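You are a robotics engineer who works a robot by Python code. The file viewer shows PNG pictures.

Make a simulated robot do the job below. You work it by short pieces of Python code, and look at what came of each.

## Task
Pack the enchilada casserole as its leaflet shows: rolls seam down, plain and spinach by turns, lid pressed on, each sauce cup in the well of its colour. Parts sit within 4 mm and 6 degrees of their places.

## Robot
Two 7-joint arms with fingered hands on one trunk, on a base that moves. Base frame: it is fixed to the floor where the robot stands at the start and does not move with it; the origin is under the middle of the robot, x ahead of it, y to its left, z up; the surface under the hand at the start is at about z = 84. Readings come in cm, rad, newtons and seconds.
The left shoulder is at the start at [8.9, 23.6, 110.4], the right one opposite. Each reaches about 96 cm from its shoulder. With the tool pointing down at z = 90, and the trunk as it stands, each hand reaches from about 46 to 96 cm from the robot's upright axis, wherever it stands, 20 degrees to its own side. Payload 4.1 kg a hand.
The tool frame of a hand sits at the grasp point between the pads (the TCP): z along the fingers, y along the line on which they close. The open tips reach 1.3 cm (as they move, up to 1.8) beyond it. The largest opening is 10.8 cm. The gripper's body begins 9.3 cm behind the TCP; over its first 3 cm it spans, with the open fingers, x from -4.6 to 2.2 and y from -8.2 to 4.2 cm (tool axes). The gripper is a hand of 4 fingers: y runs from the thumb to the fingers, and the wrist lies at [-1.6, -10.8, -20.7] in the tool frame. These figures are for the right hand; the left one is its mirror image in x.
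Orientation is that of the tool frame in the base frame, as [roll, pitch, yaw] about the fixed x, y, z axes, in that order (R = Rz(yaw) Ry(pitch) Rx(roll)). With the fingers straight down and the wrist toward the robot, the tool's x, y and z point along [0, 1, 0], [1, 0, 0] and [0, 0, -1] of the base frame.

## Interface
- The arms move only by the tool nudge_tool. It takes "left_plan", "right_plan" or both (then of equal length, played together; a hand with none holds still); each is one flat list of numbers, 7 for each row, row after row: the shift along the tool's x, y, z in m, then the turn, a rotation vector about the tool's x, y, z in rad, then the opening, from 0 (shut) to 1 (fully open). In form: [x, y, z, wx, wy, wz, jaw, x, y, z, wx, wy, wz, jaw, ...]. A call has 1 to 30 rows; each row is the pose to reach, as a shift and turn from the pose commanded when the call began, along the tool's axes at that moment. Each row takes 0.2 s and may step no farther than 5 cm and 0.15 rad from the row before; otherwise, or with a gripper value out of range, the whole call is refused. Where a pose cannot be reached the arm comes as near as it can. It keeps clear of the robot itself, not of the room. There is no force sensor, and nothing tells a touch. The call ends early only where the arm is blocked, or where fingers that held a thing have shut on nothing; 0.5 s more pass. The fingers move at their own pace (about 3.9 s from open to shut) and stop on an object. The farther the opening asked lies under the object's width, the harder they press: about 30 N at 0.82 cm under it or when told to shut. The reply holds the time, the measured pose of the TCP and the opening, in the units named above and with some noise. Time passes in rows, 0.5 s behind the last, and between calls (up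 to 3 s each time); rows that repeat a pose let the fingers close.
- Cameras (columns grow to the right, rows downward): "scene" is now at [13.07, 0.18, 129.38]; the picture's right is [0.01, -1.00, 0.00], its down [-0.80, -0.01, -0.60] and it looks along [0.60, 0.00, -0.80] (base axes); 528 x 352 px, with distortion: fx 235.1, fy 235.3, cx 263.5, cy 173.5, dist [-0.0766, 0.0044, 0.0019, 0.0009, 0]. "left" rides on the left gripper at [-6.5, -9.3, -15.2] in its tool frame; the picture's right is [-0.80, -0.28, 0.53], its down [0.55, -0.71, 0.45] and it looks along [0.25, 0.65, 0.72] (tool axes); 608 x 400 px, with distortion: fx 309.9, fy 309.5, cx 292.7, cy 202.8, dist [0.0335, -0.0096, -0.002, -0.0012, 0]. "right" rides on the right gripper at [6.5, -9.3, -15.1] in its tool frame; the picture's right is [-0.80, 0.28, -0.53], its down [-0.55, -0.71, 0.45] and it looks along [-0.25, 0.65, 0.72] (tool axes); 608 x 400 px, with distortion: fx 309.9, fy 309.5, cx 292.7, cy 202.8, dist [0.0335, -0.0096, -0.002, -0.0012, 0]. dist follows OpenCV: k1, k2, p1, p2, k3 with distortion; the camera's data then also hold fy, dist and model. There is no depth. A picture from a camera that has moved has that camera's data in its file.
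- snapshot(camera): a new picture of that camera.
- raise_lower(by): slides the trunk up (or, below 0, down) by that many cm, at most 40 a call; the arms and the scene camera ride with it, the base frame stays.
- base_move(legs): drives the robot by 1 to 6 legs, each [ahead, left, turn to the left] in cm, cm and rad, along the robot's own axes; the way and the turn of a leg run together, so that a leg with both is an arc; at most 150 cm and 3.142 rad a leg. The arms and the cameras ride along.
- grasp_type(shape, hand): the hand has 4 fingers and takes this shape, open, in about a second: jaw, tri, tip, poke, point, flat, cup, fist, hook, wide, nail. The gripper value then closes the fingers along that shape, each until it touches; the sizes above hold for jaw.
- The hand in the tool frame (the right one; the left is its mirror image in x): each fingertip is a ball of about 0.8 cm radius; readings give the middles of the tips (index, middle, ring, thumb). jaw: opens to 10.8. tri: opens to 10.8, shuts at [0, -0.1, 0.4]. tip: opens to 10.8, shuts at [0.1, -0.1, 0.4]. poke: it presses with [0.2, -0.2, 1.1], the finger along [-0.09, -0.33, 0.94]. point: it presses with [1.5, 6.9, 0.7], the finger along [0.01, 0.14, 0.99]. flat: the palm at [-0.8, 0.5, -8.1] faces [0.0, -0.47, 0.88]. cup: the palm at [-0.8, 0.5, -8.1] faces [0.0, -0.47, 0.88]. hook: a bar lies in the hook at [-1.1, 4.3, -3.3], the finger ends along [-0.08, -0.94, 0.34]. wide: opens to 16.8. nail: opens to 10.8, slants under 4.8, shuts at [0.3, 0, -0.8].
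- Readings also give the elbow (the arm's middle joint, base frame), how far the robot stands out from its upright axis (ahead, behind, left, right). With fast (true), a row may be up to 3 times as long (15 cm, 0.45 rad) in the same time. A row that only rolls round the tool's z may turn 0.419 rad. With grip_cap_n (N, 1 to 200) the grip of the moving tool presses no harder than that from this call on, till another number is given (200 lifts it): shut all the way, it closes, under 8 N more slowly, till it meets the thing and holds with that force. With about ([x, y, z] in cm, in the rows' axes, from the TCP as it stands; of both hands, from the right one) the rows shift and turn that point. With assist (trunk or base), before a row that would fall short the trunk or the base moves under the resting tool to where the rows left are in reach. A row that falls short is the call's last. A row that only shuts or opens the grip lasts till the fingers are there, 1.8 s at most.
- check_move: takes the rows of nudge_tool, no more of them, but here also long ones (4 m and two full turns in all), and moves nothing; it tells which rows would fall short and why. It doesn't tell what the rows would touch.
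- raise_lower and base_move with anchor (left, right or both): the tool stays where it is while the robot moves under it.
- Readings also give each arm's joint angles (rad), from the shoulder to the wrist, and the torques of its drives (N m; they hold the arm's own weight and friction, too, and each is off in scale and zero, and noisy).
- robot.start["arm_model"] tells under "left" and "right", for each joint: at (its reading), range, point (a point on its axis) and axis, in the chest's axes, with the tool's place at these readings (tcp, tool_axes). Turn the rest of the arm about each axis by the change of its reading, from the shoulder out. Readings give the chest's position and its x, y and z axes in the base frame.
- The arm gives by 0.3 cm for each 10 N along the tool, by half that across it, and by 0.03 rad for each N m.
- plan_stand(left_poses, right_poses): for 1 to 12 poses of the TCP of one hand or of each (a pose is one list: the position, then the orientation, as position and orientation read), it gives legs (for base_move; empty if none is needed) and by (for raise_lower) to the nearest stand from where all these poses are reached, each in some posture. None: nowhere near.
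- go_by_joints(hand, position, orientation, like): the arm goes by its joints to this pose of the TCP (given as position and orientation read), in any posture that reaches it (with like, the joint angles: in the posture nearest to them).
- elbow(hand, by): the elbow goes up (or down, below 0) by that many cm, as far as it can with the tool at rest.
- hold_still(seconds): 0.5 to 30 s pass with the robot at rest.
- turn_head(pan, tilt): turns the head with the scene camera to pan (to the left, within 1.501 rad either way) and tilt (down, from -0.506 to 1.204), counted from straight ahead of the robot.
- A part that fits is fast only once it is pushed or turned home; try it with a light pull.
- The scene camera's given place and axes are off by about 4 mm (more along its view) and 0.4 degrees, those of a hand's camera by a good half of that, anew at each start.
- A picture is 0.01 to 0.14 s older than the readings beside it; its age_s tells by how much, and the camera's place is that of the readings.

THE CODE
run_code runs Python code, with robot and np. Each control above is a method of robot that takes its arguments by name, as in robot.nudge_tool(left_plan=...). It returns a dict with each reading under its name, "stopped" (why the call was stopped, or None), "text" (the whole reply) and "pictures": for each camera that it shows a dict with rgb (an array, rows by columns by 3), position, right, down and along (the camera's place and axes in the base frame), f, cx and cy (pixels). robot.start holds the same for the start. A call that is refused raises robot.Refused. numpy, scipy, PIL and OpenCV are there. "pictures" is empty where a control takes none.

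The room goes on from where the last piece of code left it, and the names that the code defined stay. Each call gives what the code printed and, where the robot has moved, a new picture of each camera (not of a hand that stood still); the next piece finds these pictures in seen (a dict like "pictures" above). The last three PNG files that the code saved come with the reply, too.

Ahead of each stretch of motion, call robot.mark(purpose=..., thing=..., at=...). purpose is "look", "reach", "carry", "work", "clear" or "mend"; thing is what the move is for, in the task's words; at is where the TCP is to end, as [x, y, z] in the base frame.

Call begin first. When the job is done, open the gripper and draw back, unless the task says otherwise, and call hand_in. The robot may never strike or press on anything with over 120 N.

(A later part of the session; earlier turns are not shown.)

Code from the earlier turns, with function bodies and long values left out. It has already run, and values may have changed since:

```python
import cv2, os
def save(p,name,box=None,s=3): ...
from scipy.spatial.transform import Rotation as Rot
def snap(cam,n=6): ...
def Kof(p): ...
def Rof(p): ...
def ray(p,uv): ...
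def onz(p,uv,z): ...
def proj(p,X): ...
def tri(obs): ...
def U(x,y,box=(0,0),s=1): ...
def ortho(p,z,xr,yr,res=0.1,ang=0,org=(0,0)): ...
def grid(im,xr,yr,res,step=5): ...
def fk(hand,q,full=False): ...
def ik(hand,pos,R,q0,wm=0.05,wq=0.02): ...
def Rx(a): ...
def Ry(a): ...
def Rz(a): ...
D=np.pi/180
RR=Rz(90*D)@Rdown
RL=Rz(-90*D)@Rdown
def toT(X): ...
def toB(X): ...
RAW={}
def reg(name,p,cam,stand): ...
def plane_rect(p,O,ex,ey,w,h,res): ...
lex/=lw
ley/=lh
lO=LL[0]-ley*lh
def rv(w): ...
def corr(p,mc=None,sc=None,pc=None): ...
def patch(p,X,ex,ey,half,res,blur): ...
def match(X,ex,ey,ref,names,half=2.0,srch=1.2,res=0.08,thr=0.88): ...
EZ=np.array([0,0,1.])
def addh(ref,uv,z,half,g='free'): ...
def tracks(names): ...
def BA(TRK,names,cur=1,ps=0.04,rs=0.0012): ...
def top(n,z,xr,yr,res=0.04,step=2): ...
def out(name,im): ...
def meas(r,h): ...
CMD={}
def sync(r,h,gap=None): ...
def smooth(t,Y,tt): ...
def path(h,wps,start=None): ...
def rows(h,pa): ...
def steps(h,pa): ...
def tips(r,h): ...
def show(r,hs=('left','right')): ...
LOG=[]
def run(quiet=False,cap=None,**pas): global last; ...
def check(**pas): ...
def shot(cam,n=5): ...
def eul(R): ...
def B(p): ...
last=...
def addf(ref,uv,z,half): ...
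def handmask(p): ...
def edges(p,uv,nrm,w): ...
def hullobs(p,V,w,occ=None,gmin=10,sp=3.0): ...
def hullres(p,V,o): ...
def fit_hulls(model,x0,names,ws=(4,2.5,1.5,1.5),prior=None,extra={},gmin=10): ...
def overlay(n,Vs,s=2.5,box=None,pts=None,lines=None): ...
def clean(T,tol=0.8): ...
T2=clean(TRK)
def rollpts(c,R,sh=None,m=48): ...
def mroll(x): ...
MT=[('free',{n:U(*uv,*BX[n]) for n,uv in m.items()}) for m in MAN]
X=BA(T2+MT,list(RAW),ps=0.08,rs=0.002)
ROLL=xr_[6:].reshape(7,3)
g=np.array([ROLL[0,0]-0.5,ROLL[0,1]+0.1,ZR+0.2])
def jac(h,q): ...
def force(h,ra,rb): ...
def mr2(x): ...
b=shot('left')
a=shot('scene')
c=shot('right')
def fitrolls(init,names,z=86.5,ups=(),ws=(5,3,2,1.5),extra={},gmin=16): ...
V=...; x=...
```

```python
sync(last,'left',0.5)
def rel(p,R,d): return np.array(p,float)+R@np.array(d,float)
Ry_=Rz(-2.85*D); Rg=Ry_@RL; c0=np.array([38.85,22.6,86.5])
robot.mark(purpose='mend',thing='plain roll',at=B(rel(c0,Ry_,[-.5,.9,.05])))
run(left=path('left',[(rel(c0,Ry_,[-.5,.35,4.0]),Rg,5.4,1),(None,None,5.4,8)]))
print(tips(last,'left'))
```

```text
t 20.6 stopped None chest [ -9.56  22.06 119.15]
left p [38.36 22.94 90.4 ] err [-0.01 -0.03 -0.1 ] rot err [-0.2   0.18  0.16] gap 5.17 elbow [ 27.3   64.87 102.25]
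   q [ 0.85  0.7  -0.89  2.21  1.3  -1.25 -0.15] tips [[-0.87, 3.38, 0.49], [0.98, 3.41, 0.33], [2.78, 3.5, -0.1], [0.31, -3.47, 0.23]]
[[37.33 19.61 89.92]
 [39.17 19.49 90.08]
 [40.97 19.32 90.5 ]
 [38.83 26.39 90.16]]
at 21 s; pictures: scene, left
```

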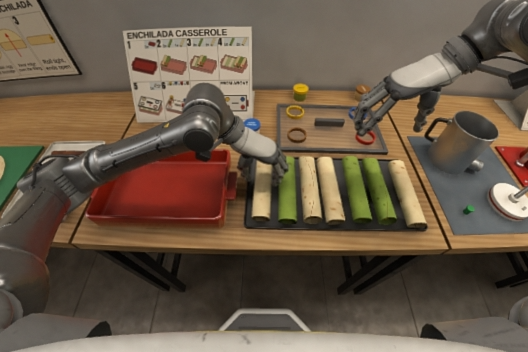

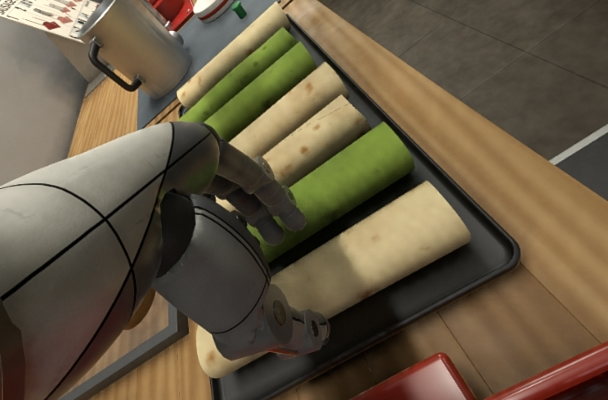

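```python
run(left=path('left',[(rel(c0,Ry_,[-.5,.45,1.2]),None,None,3),(rel(c0,Ry_,[-.5,1.0,0.7]),None,None,2),(rel(c0,Ry_,[-.5,1.05,0.0]),None,None,2)]))
print(tips(last,'left')); print(force('left',LOG[-2],LOG[-1]))
if meas(last,'left')[0][2]<86.8:
    run(left=path('left',[(None,None,0,1)]),cap=10)
    print(tips(last,'left'))
b=shot('left')
x,V=held('left',[b],[0.5,0,0,0,0,0]); print(x)
out('a.png',overlay(b,V,3,(150,0,520,400),pts=tips(last,'left')))
```

```text
t 22.5 stopped None chest [ -9.58  22.06 119.15]
left p [38.26 23.53 86.43] err [-0.14 -0.14 -0.07] rot err [-0.25  0.18  0.16] gap 5.38 elbow [ 25.91  64.85 100.43]
   q [ 0.79  0.7  -0.92  2.18  1.25 -1.21 -0.21] tips [[-0.93, 3.46, 0.51], [0.98, 3.41, 0.33], [2.78, 3.5, -0.1], [0.31, -3.47, 0.23]]
[[37.17 20.12 85.94]
 [39.08 20.08 86.11]
 [40.87 19.91 86.54]
 [38.73 26.98 86.18]]
[ 1.41 -0.76 -1.33]
t 24.0 stopped None chest [ -9.58  22.1  119.15]
left p [38.33 23.63 86.45] err [-0.07 -0.04 -0.05] rot err [0.04 0.23 0.16] gap 4.05 elbow [ 25.55  64.69 100.64]
   q [ 0.79  0.7  -0.93  2.18  1.25 -1.22 -0.21] tips [[-0.79, 2.57, 0.39], [0.97, 2.72, 0.48], [2.79, 2.86, 0.03], [0.31, -2.98, 0.29]]
[[37.42 21.1  86.06]
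 [39.17 20.87 85.96]
 [40.98 20.65 86.41]
 [38.78 26.6  86.16]]
shot l6
Traceback (most recent call last):
  File "code23", line 8, in <module>
    x,V=held('left',[b],[0.5,0,0,0,0,0]); print(x)
        ^^^^
NameError: name 'held' is not defined
at 24 s; pictures: scene, left
```

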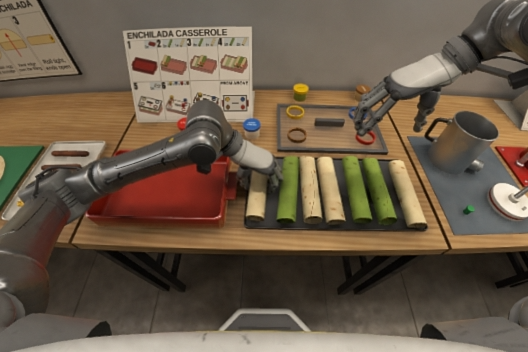

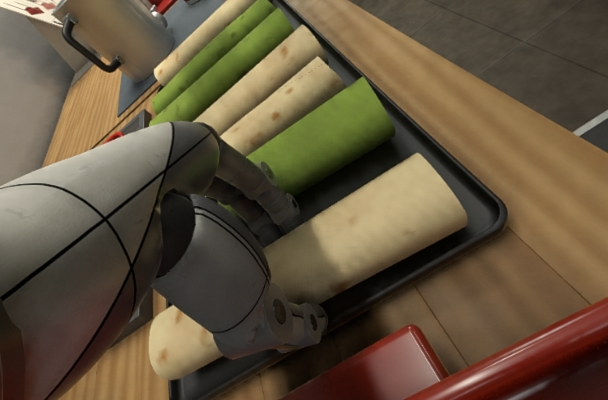

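```python
def held(h,names,x0,flip=False,ws=(8,5,3,1.5),prior=[.5,.5,.5,.1,.1,.3]):
    p,R=meas(RAW[names[0]]['state'],h); Rn=R@(RL if h=='left' else RR).T
    m=lambda x:[rollpts(p+Rn@x[:3],Rn@Rz(x[3]*D)@Ry(x[4]*D)@Rx(x[5]*D+np.pi*flip))]
    x=fit_hulls(m,np.array(x0,float),names,ws=ws,prior=np.array(prior),gmin=12); return x,m(x)
a=shot('scene')
x,V=held('left',[b],[0.5,0.1,0,-3.5,0,0]); print(x)
out('a.png',overlay(b,V,3,(130,0,520,400),pts=tips(last,'left')))
out('b.png',overlay(a,V,7,(190,100,330,240),pts=tips(last,'left')))
```

```text
shot sc6
{'l6': 0.1}
[ 0.67  0.28  0.12 -1.85  0.03 -0.67]
at 24 s; pictures: a.png, b.png
```

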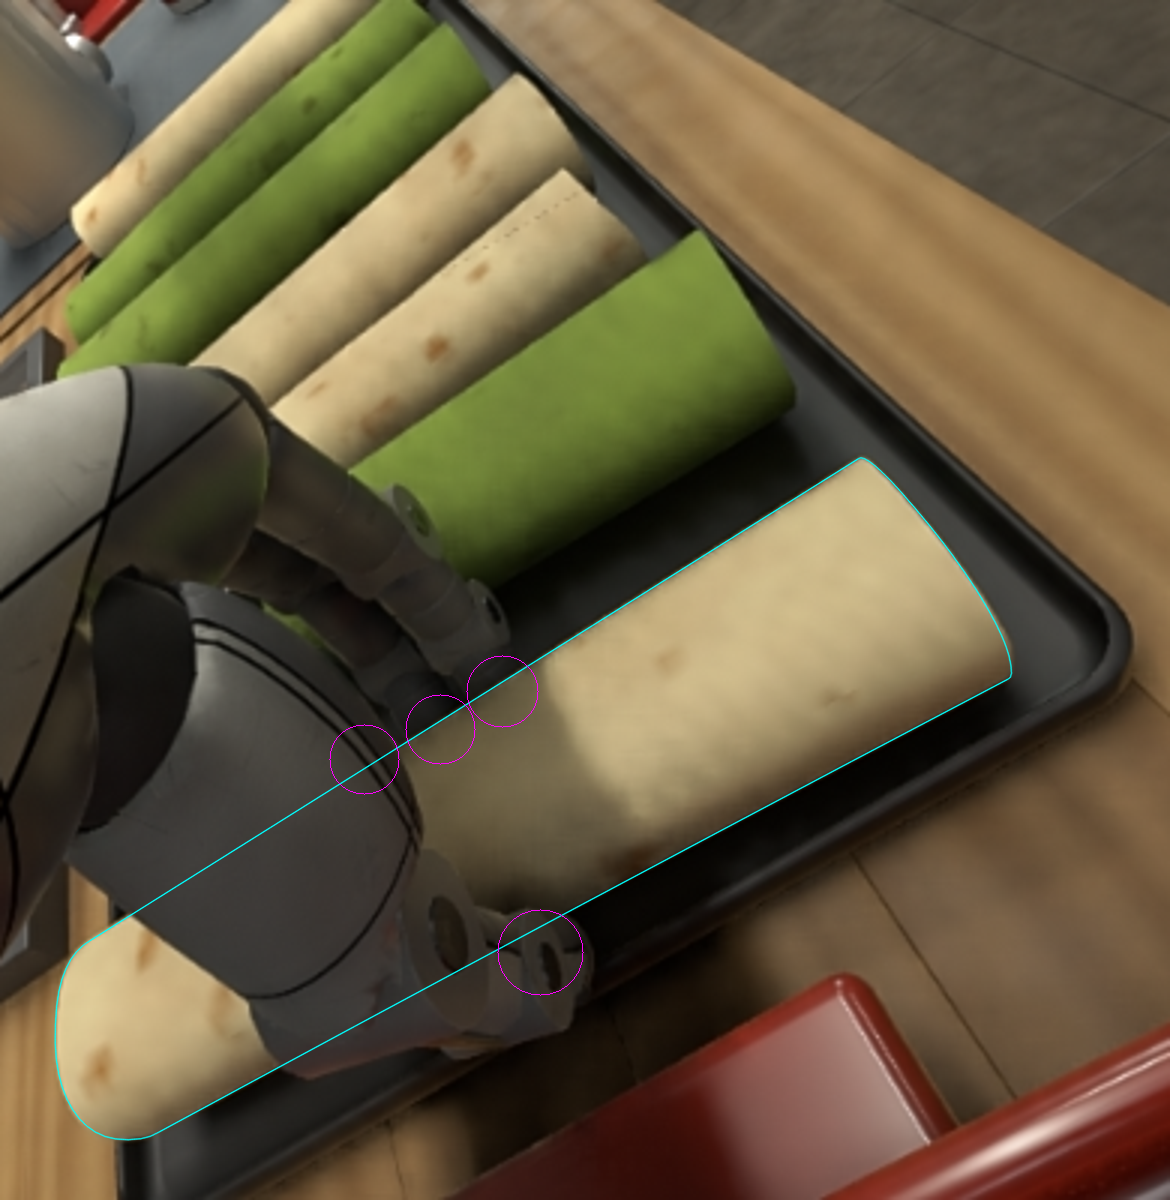

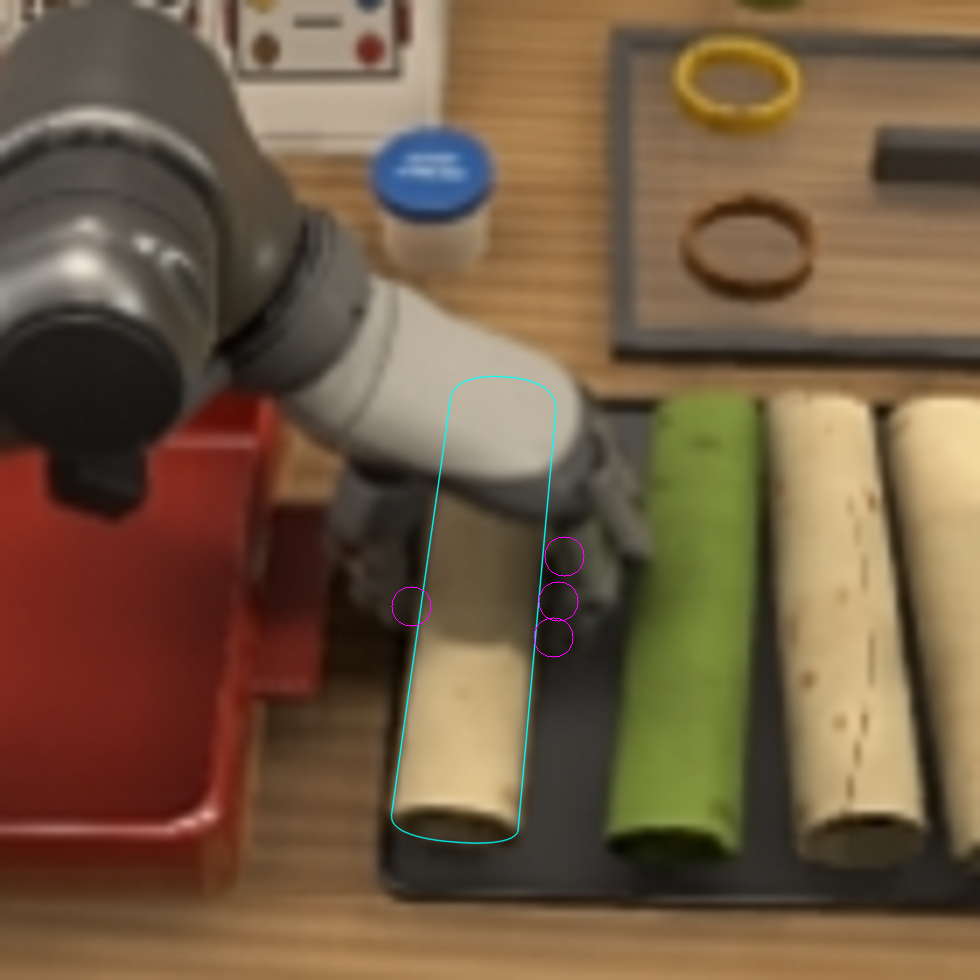

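```python
robot.mark(purpose='carry',thing='plain roll',at=B((37.9,60,86.7)))
p0=CMD['left'][0]
pa=path('left',[(p0+[0,0.1,2.0],None,None,3),(p0+[-0.1,2.0,7.0],None,None,3),((37.9,38,95),None,None,5),((37.9,57,92.8),Rz(1.8*D)@RL,None,7)])
print(steps('left',pa)); run(left=pa)
b=shot('left');a=shot('scene');c=shot('right')
x,V=held('left',[b],x); print(x)
out('a.png',overlay(b,V,2.5,pts=tips(last,'left')))
out('b.png',overlay(a,V,6,(20,60,260,240),pts=tips(last,'left')))
out('c.png',overlay(c,V,5,(130,0,420,280),pts=tips(last,'left')))
```

```text
(18, np.float64(3.49), 0.017)
t 28.1 stopped None chest [ -9.46  22.01 119.1 ]
left p [37.8  57.03 92.48] err [-0.1   0.03 -0.32] rot err [-0.27  0.11  0.04] gap 4.02 elbow [  7.6   82.89 114.96]
   q [ 0.41  1.42 -0.39  2.1   1.97 -1.21 -0.91] tips [[-0.94, 2.52, 0.39], [0.88, 2.66, 0.55], [2.66, 2.82, -0.03], [0.31, -2.98, 0.29]]
shot l7
shot sc7
shot r7
{'l7': 0.13}
[ 0.51  0.29  0.1  -1.9   1.17 -0.58]
at 28 s; pictures: scene, left, a.png, b.png, c.png
```

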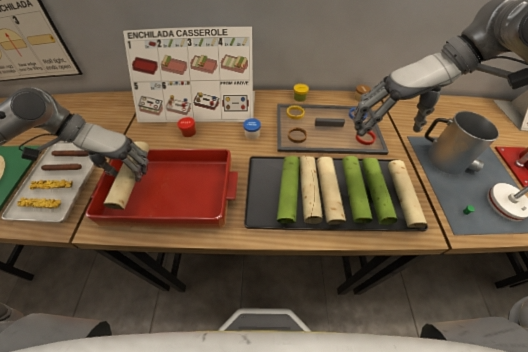

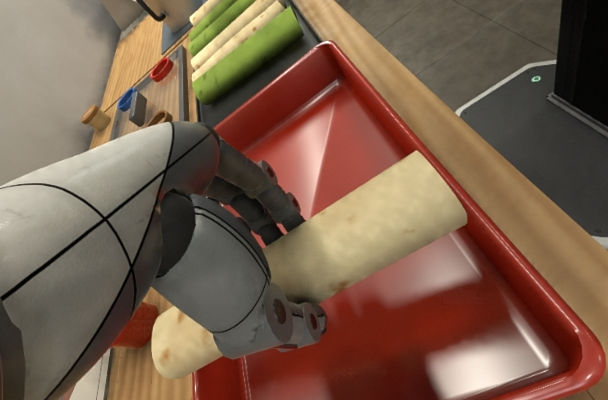

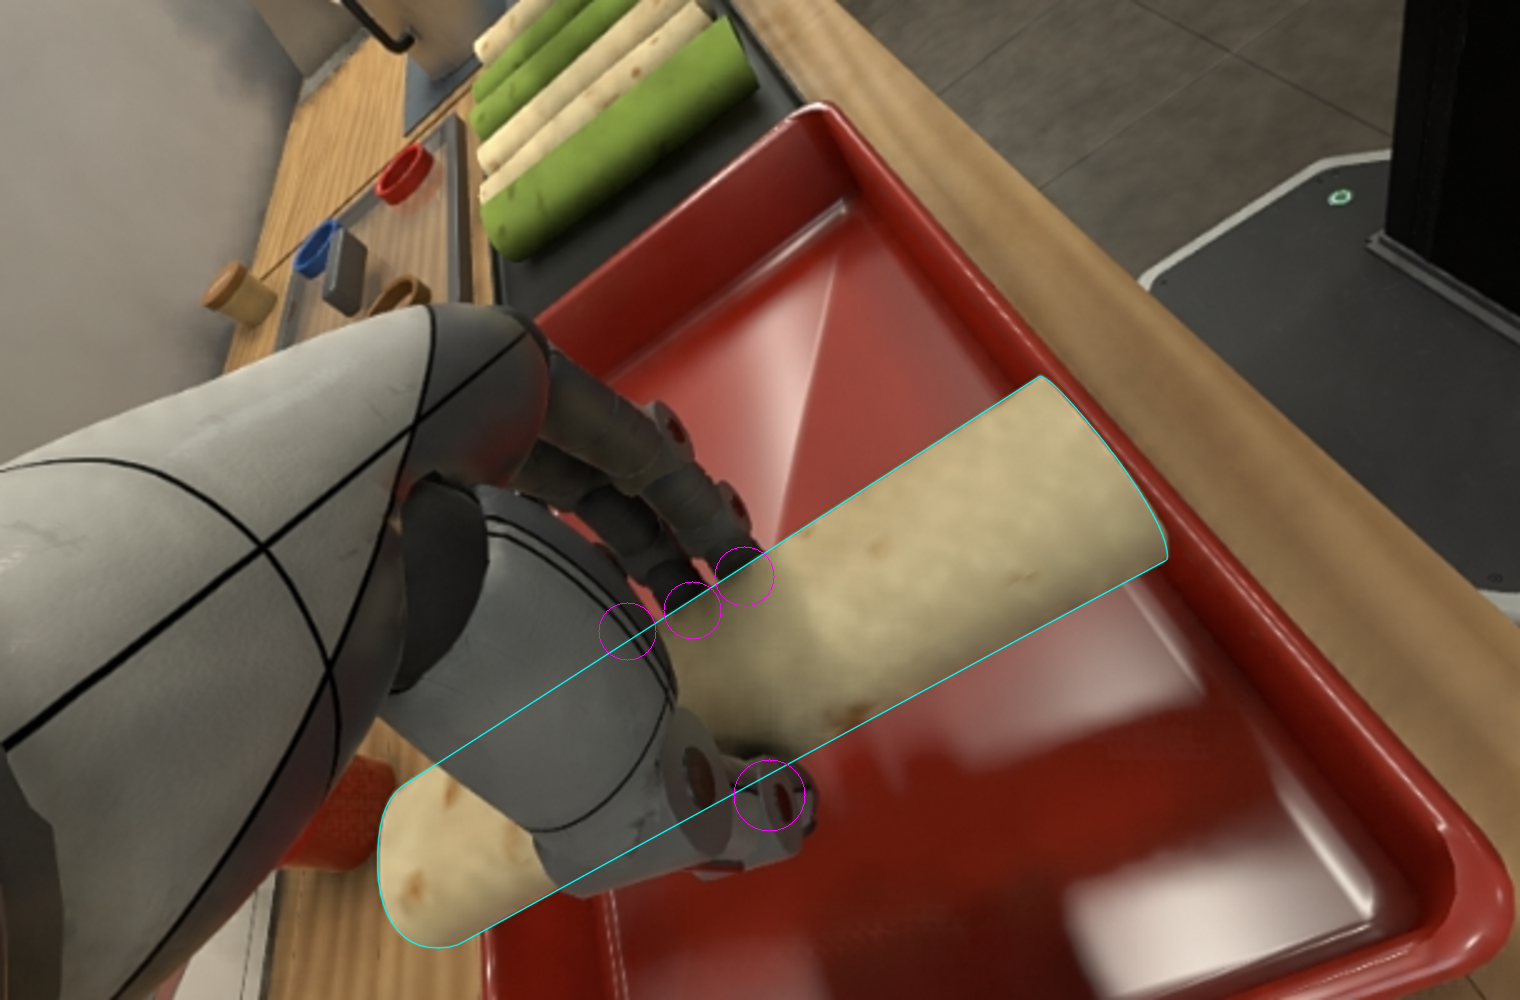

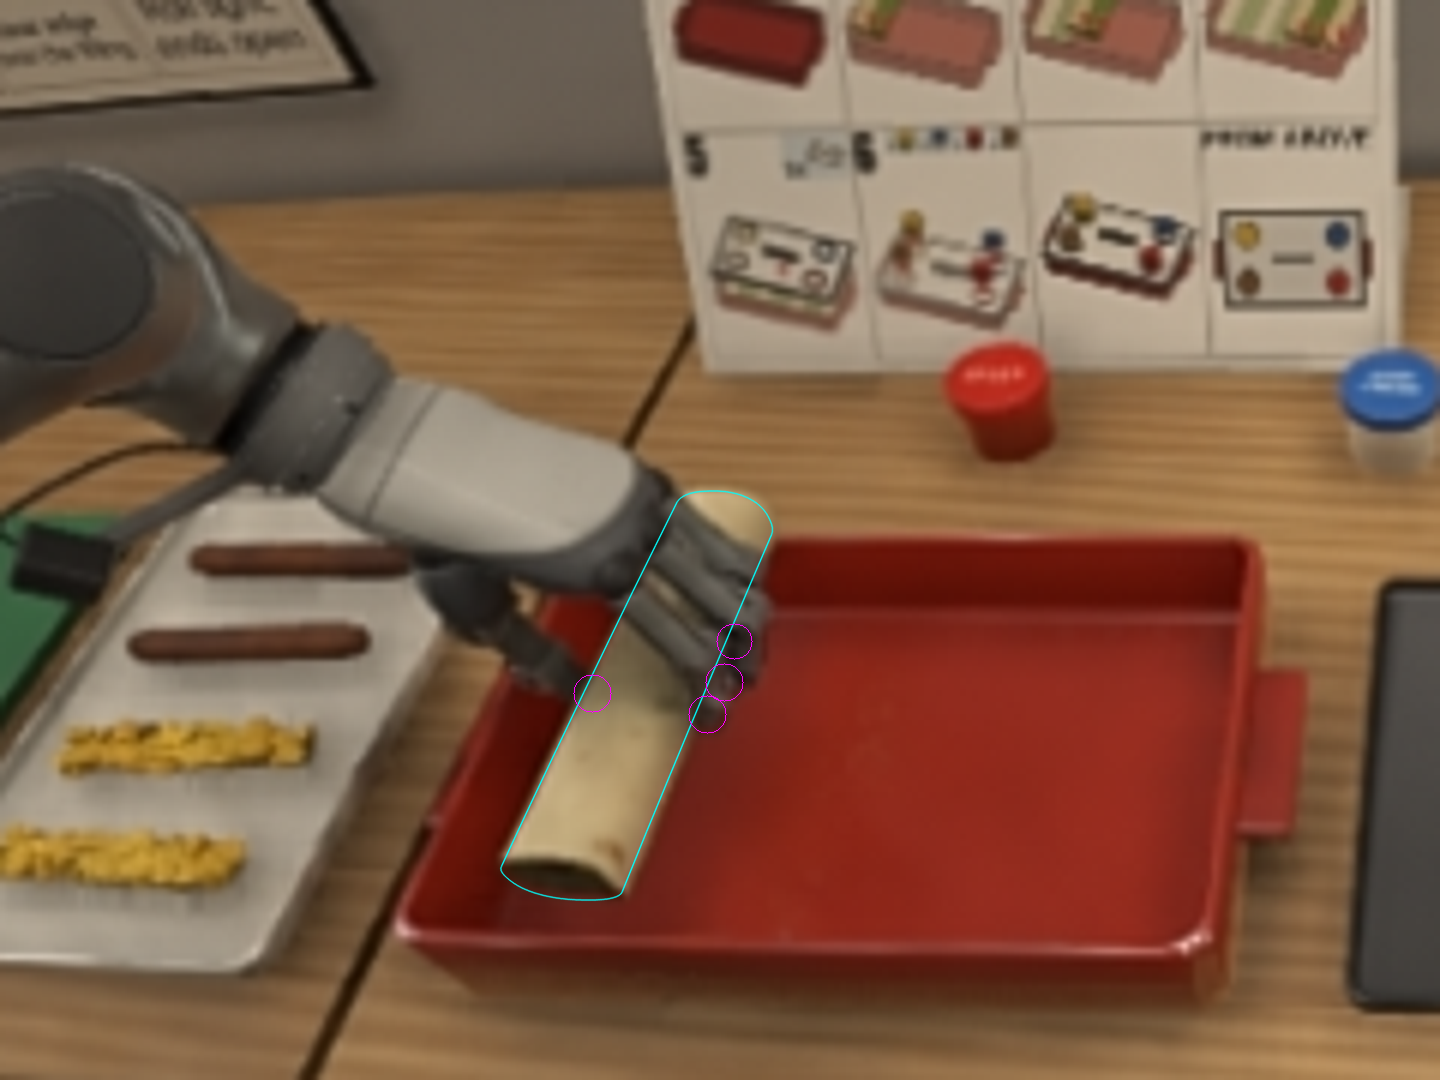

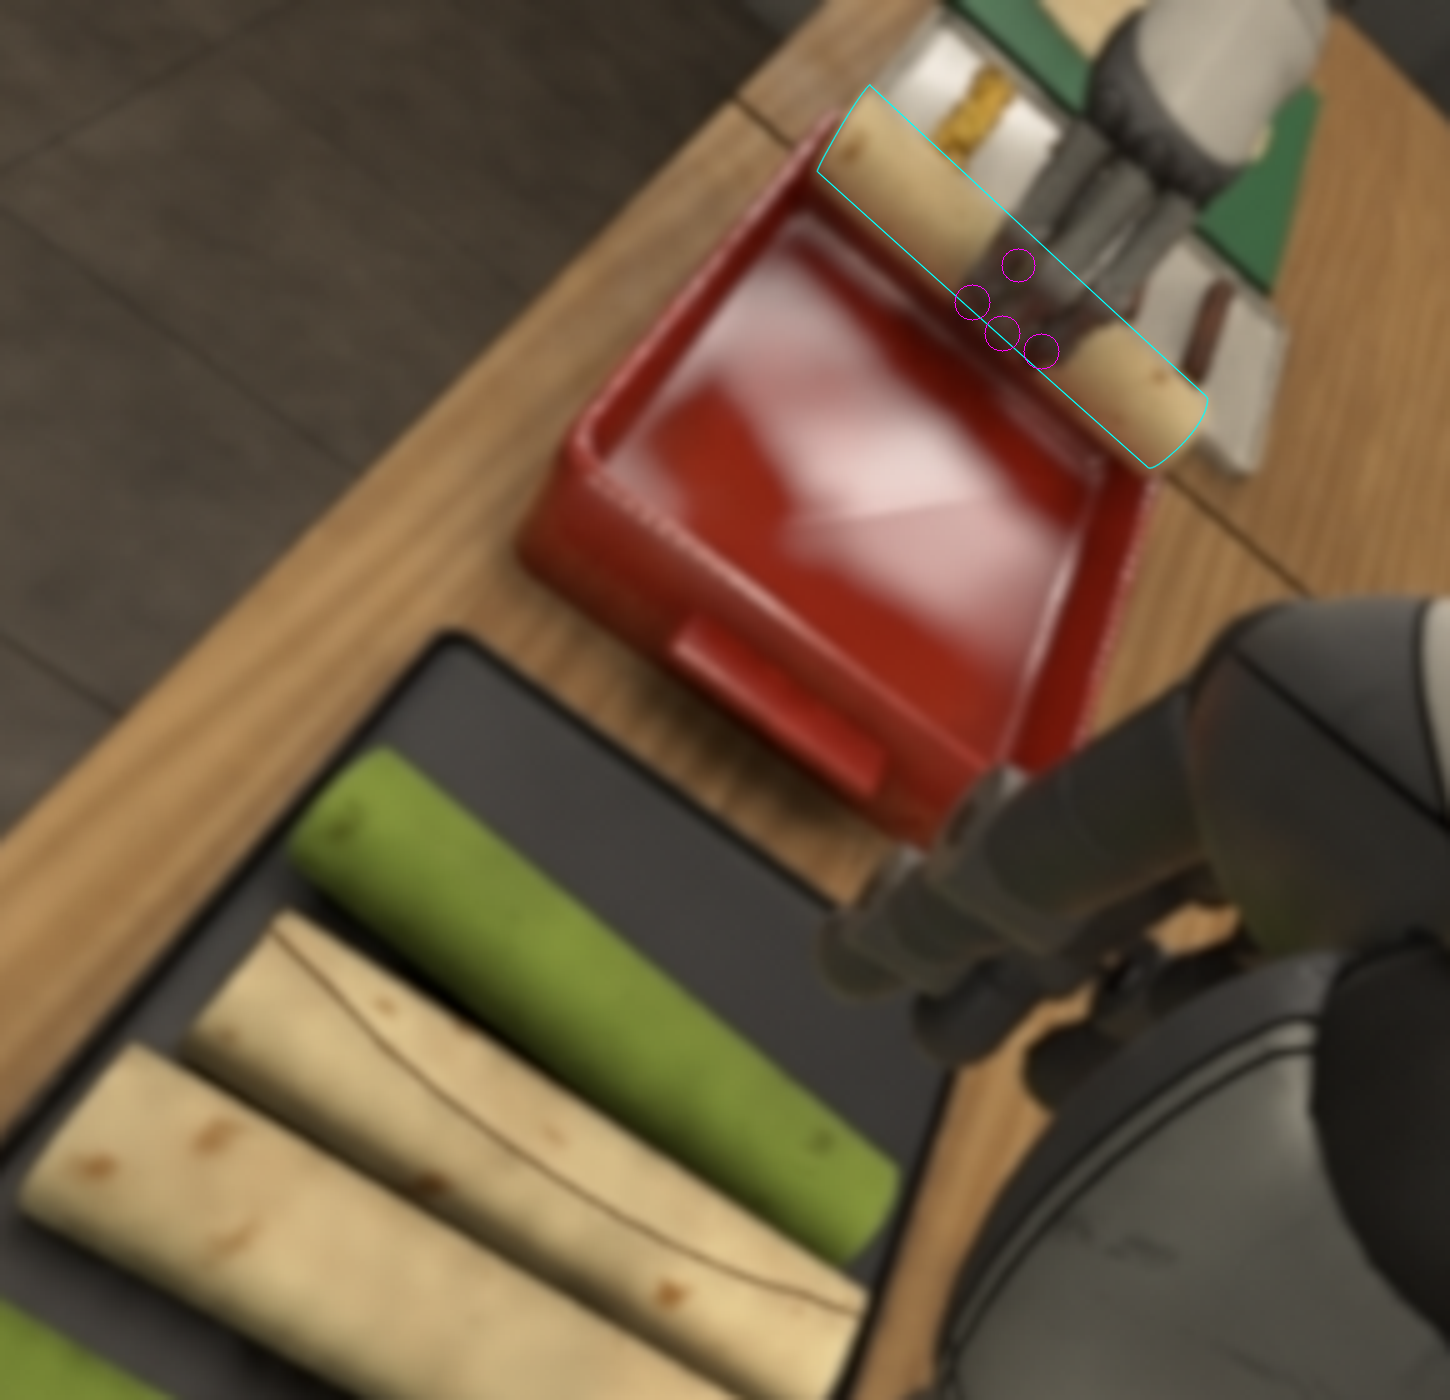

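```python
def rrect(a,b,r,z,m=7):
    o=[]
    for k,(sx,sy) in enumerate([(1,1),(-1,1),(-1,-1),(1,-1)]):
        t=np.linspace(0,np.pi/2,m)+k*np.pi/2
        o.append(np.c_[sx*(a-r)+r*np.cos(t),sy*(b-r)+r*np.sin(t),0*t+z])
    return np.concatenate(o)
def dense(V,n=10): return np.concatenate([np.linspace(a,b,n) for a,b in zip(V,np.roll(V,-1,0))])
def mdish(x):
    u,v,yaw,a,b,r,zr,dr=x
    V=[rrect(a-.2+.2*np.cos(t),b-.2+.2*np.cos(t),r,zr-.2+.2*np.sin(t)) for t in (0,.5,1,1.57)]+[rrect(a-dr,b-dr,r,84.4)]
    return [np.concatenate(V)@Rz(yaw*D).T+[u,v,0]]
def hullmask(n,Vs,d=5):
    p=corr(n); m=np.zeros(p['rgb'].shape[:2],np.uint8)
    for V_ in Vs:
        hl=cv2.convexHull(proj(p,V_).round().astype(np.int32)); cv2.fillPoly(m,[hl],1); cv2.polylines(m,[hl],True,1,d)
    return m>0
V1=V; XH=x
xd=fit_hulls(mdish,[38.4,49.4,0,11.2,17.2,1.6,89.4,0.2],['l0','l1','l2','l7','sc0','sc2','r3'],ws=(6,4,2,1.5),extra={'l7':hullmask('l7',V1)}); print(xd)
for n in ['l0','l1','l2','l7','sc2','r3']:
    print(n,fit_hulls(lambda y:mdish(np.r_[y,xd[3:]]),xd[:3],[n],extra={'l7':hullmask('l7',V1)}))
out('a.png',overlay('l7',mdish(xd),2.5))
out('b.png',np.hstack([top('l7',xd[6]-.1,(25,52),(55,69),0.02,1),top('l7',84.8,(25,52),(55,69),0.02,1)]))
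out('c.png',np.vstack([top('l1',xd[6]-.1,(42,52),(30,69),0.025,1),top('l1',84.8,(42,52),(30,69),0.025,1),top('l2',84.8,(42,52),(30,69),0.025,1)]))
```

```text
{'l0': 0.21, 'l1': 0.22, 'l2': 0.16, 'l7': 0.11, 'sc0': 0.2, 'sc2': 0.35, 'r3': 0.42}
[38.32 49.14 -0.13 10.82 16.84  1.09 89.63 -0.05]
{'l0': 0.19}
l0 [38.33 49.17 -0.16]
{'l1': 0.18}
l1 [38.31 49.15 -0.17]
{'l2': 0.13}
l2 [38.32 49.14 -0.23]
{'l7': 0.12}
l7 [38.32 49.14 -0.1 ]
{'sc2': 0.24}
sc2 [38.32 49.22 -0.77]
{'r3': 0.2}
r3 [38.16 49.16  0.43]
at 28 s; pictures: a.png, b.png, c.png
```

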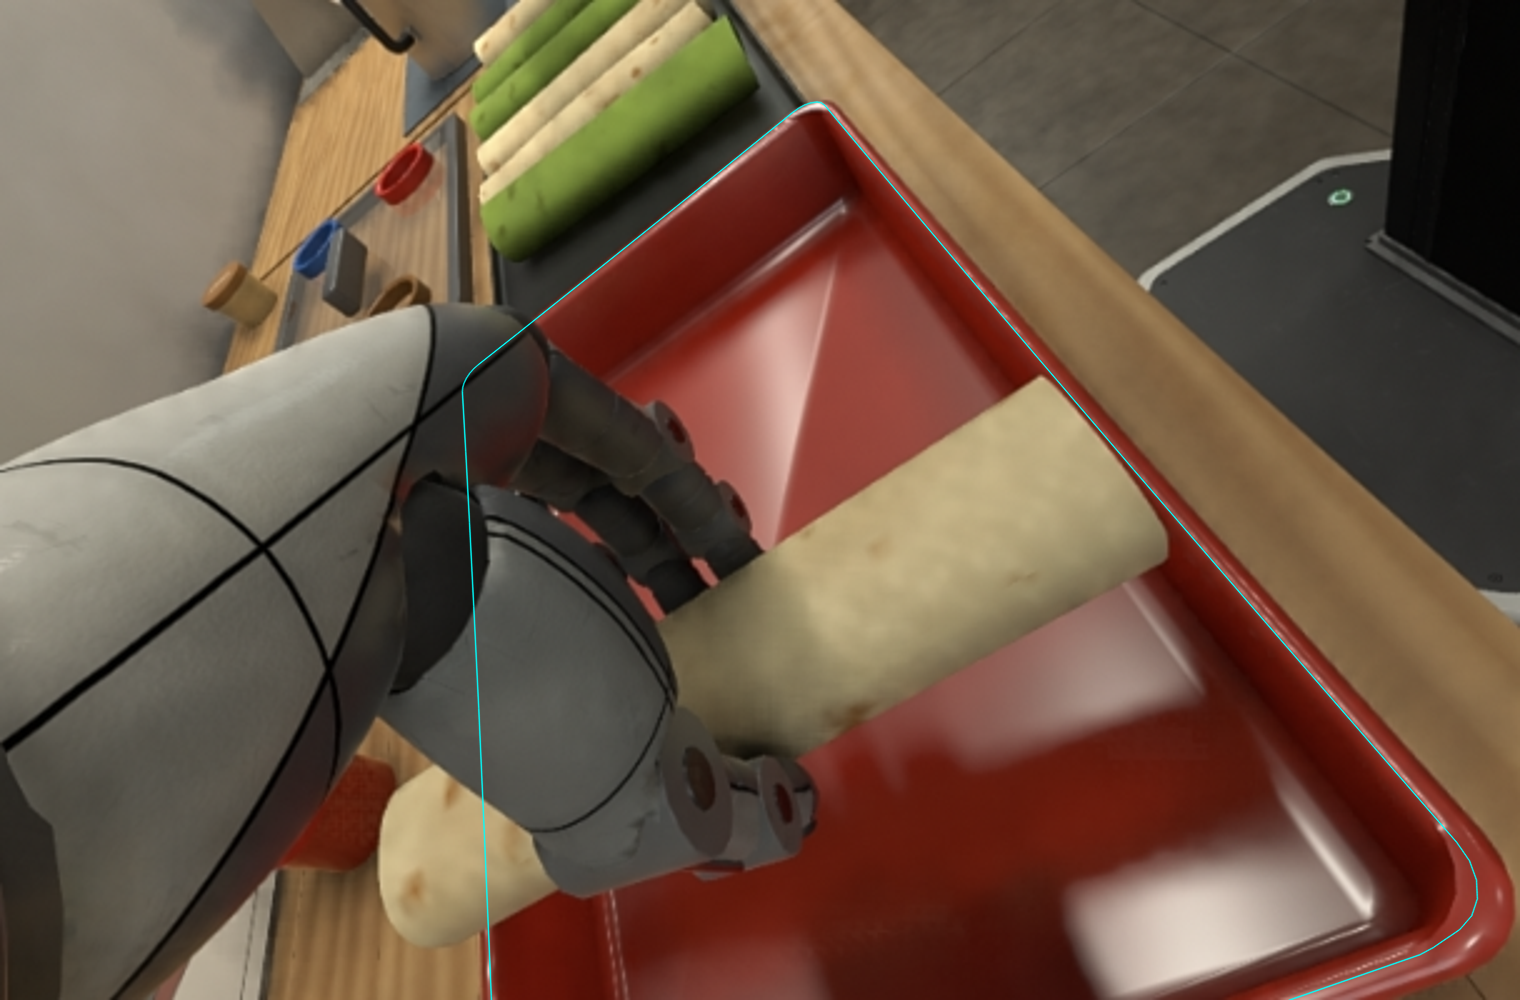

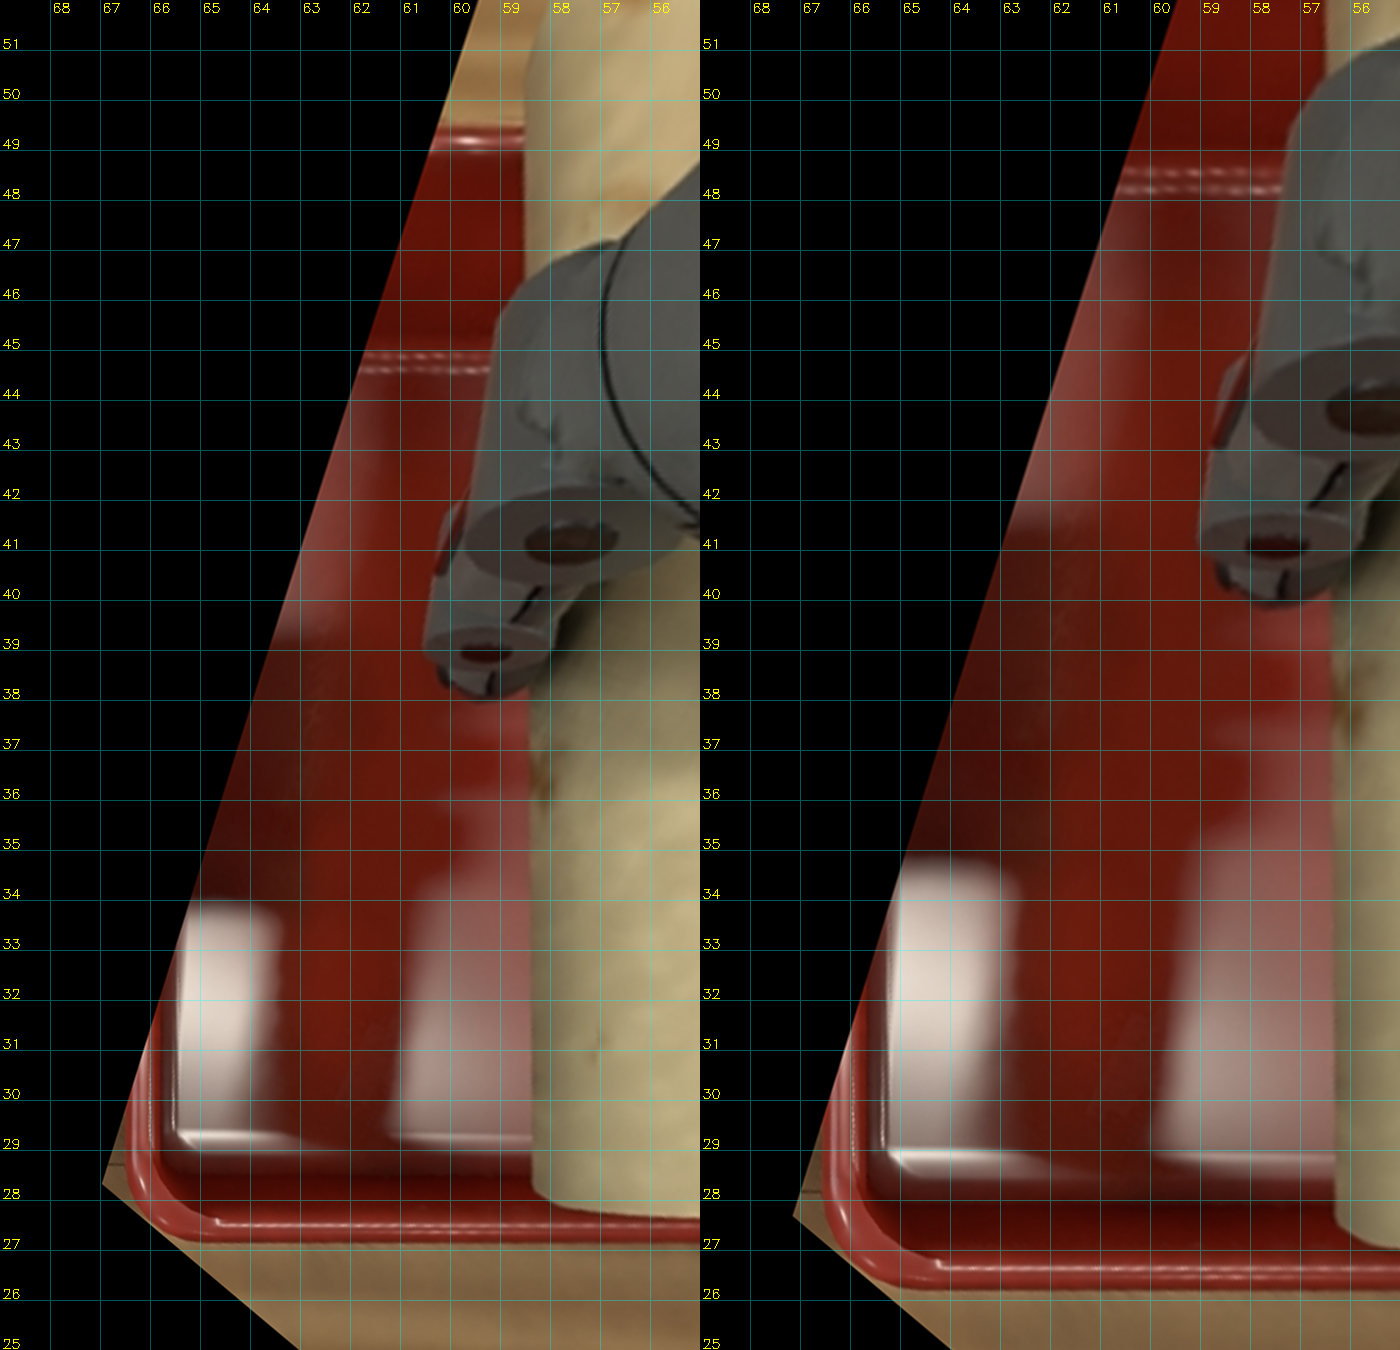

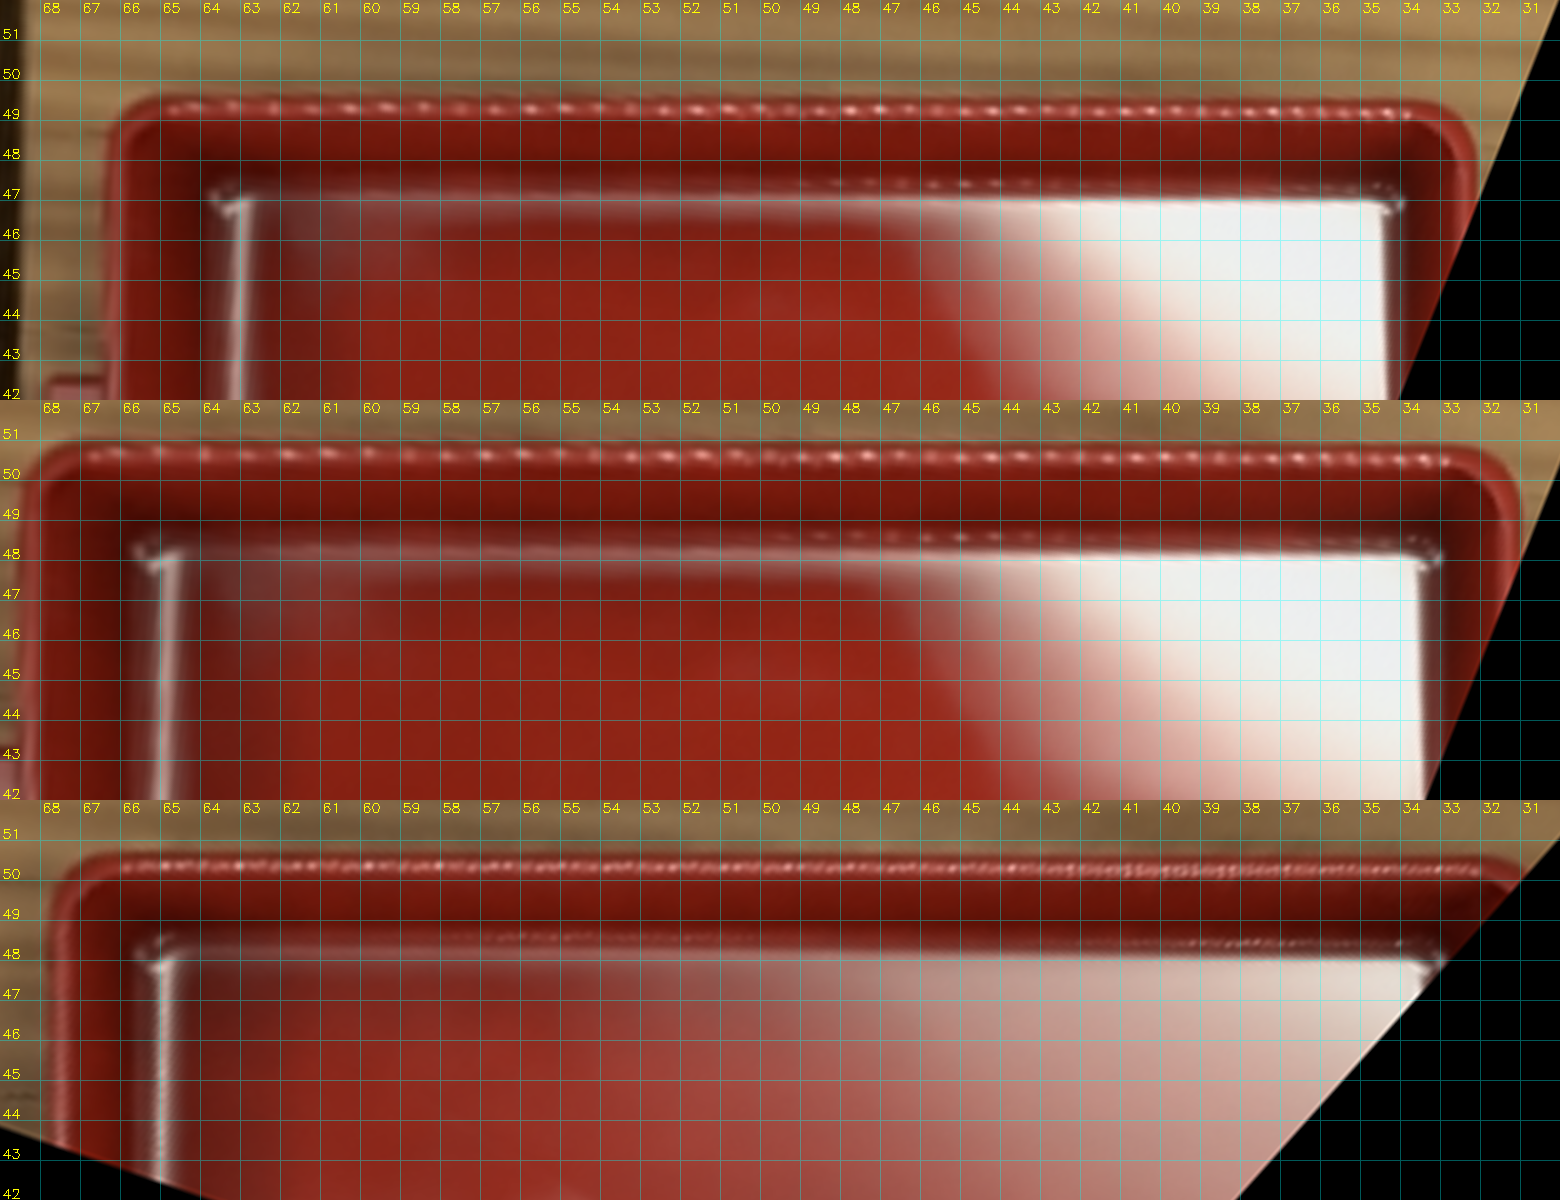

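```python
Xl=np.array([x for (g,o),x in zip(T2+MT,X) if g=='leaf']); cl=np.median(Xl,0)
for it in range(3):
    nn=np.linalg.svd(Xl-Xl.mean(0))[2][2]; dd=(Xl-Xl.mean(0))@nn; Xl=Xl[abs(dd)<2.5*dd.std()]
print(nn,dd.std())
cl=Xl.mean(0); ex=np.cross(nn,EZ); ex/=np.linalg.norm(ex); ex*=np.sign(ex@lex); ey=np.cross(nn,ex); ey*=np.sign(ey@ley)
O=lO-nn*((lO-cl)@nn)
def panel(names,x0,y0,w,h,res=0.01):
    ims=[plane_rect(corr(n),O+x0*ex+y0*ey,ex,ey,w,h,res)[0].astype(np.float32) for n in names]; o=[ims[0]]
    g=lambda im:cv2.GaussianBlur(im.mean(2),(0,0),5)
    for im in ims[1:]:
        Wm=np.eye(2,3,dtype=np.float32); _,Wm=cv2.findTransformECC(g(ims[0]),g(im),Wm,cv2.MOTION_TRANSLATION)
        o.append(cv2.warpAffine(im,Wm,im.shape[1::-1],flags=cv2.INTER_LINEAR|cv2.WARP_INVERSE_MAP,borderMode=cv2.BORDER_REPLICATE))
    o=[im/np.median(im[:40].reshape(-1,3),0)*230 for im in o]
    m=np.mean(o,0); m=m+1.0*(m-cv2.GaussianBlur(m,(0,0),12))
    return np.clip(m,0,255).astype(np.uint8)
p4=panel(['r0','r1','r2','l1','l2'],30.3,6.5,10,8); out('a.png',cv2.resize(p4,None,fx=1.5,fy=1.5))
p3=panel(['l1','l2','l0'],20.3,6.5,10,8); p2=panel(['l0','l1','l2'],10.3,6.5,10,8); out('b.png',np.hstack([p2,p3]))
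out('c.png',panel(['r0','r1','r2','l0','l1','l2'],30.3,19.5,10,8))
```

```text
[-0.86  0.01  0.5 ] 0.02761962597431503
Traceback (most recent call last):
  File "code27", line 18, in <module>
    p3=panel(['l1','l2','l0'],20.3,6.5,10,8); p2=panel(['l0','l1','l2'],10.3,6.5,10,8); out('b.png',np.hstack([p2,p3]))
  File "code27", line 12, in panel
    Wm=np.eye(2,3,dtype=np.float32); _,Wm=cv2.findTransformECC(g(ims[0]),g(im),Wm,cv2.MOTION_TRANSLATION)
                                          ~~~~~~~~~~~~~~~~~~~~^^^^^^^^^^^^^^^^^^^^^^^^^^^^^^^^^^^^^^^^^^^
cv2.error: OpenCV(4.12.0) /io/opencv/modules/video/src/ecc.cpp:589: error: (-7:Iterations do not converge) The algorithm stopped before its convergence. The correlation is going to be minimized. Images may be uncorrelated or non-overlapped in function 'findTransformECC'
at 28 s; pictures: a.png
```

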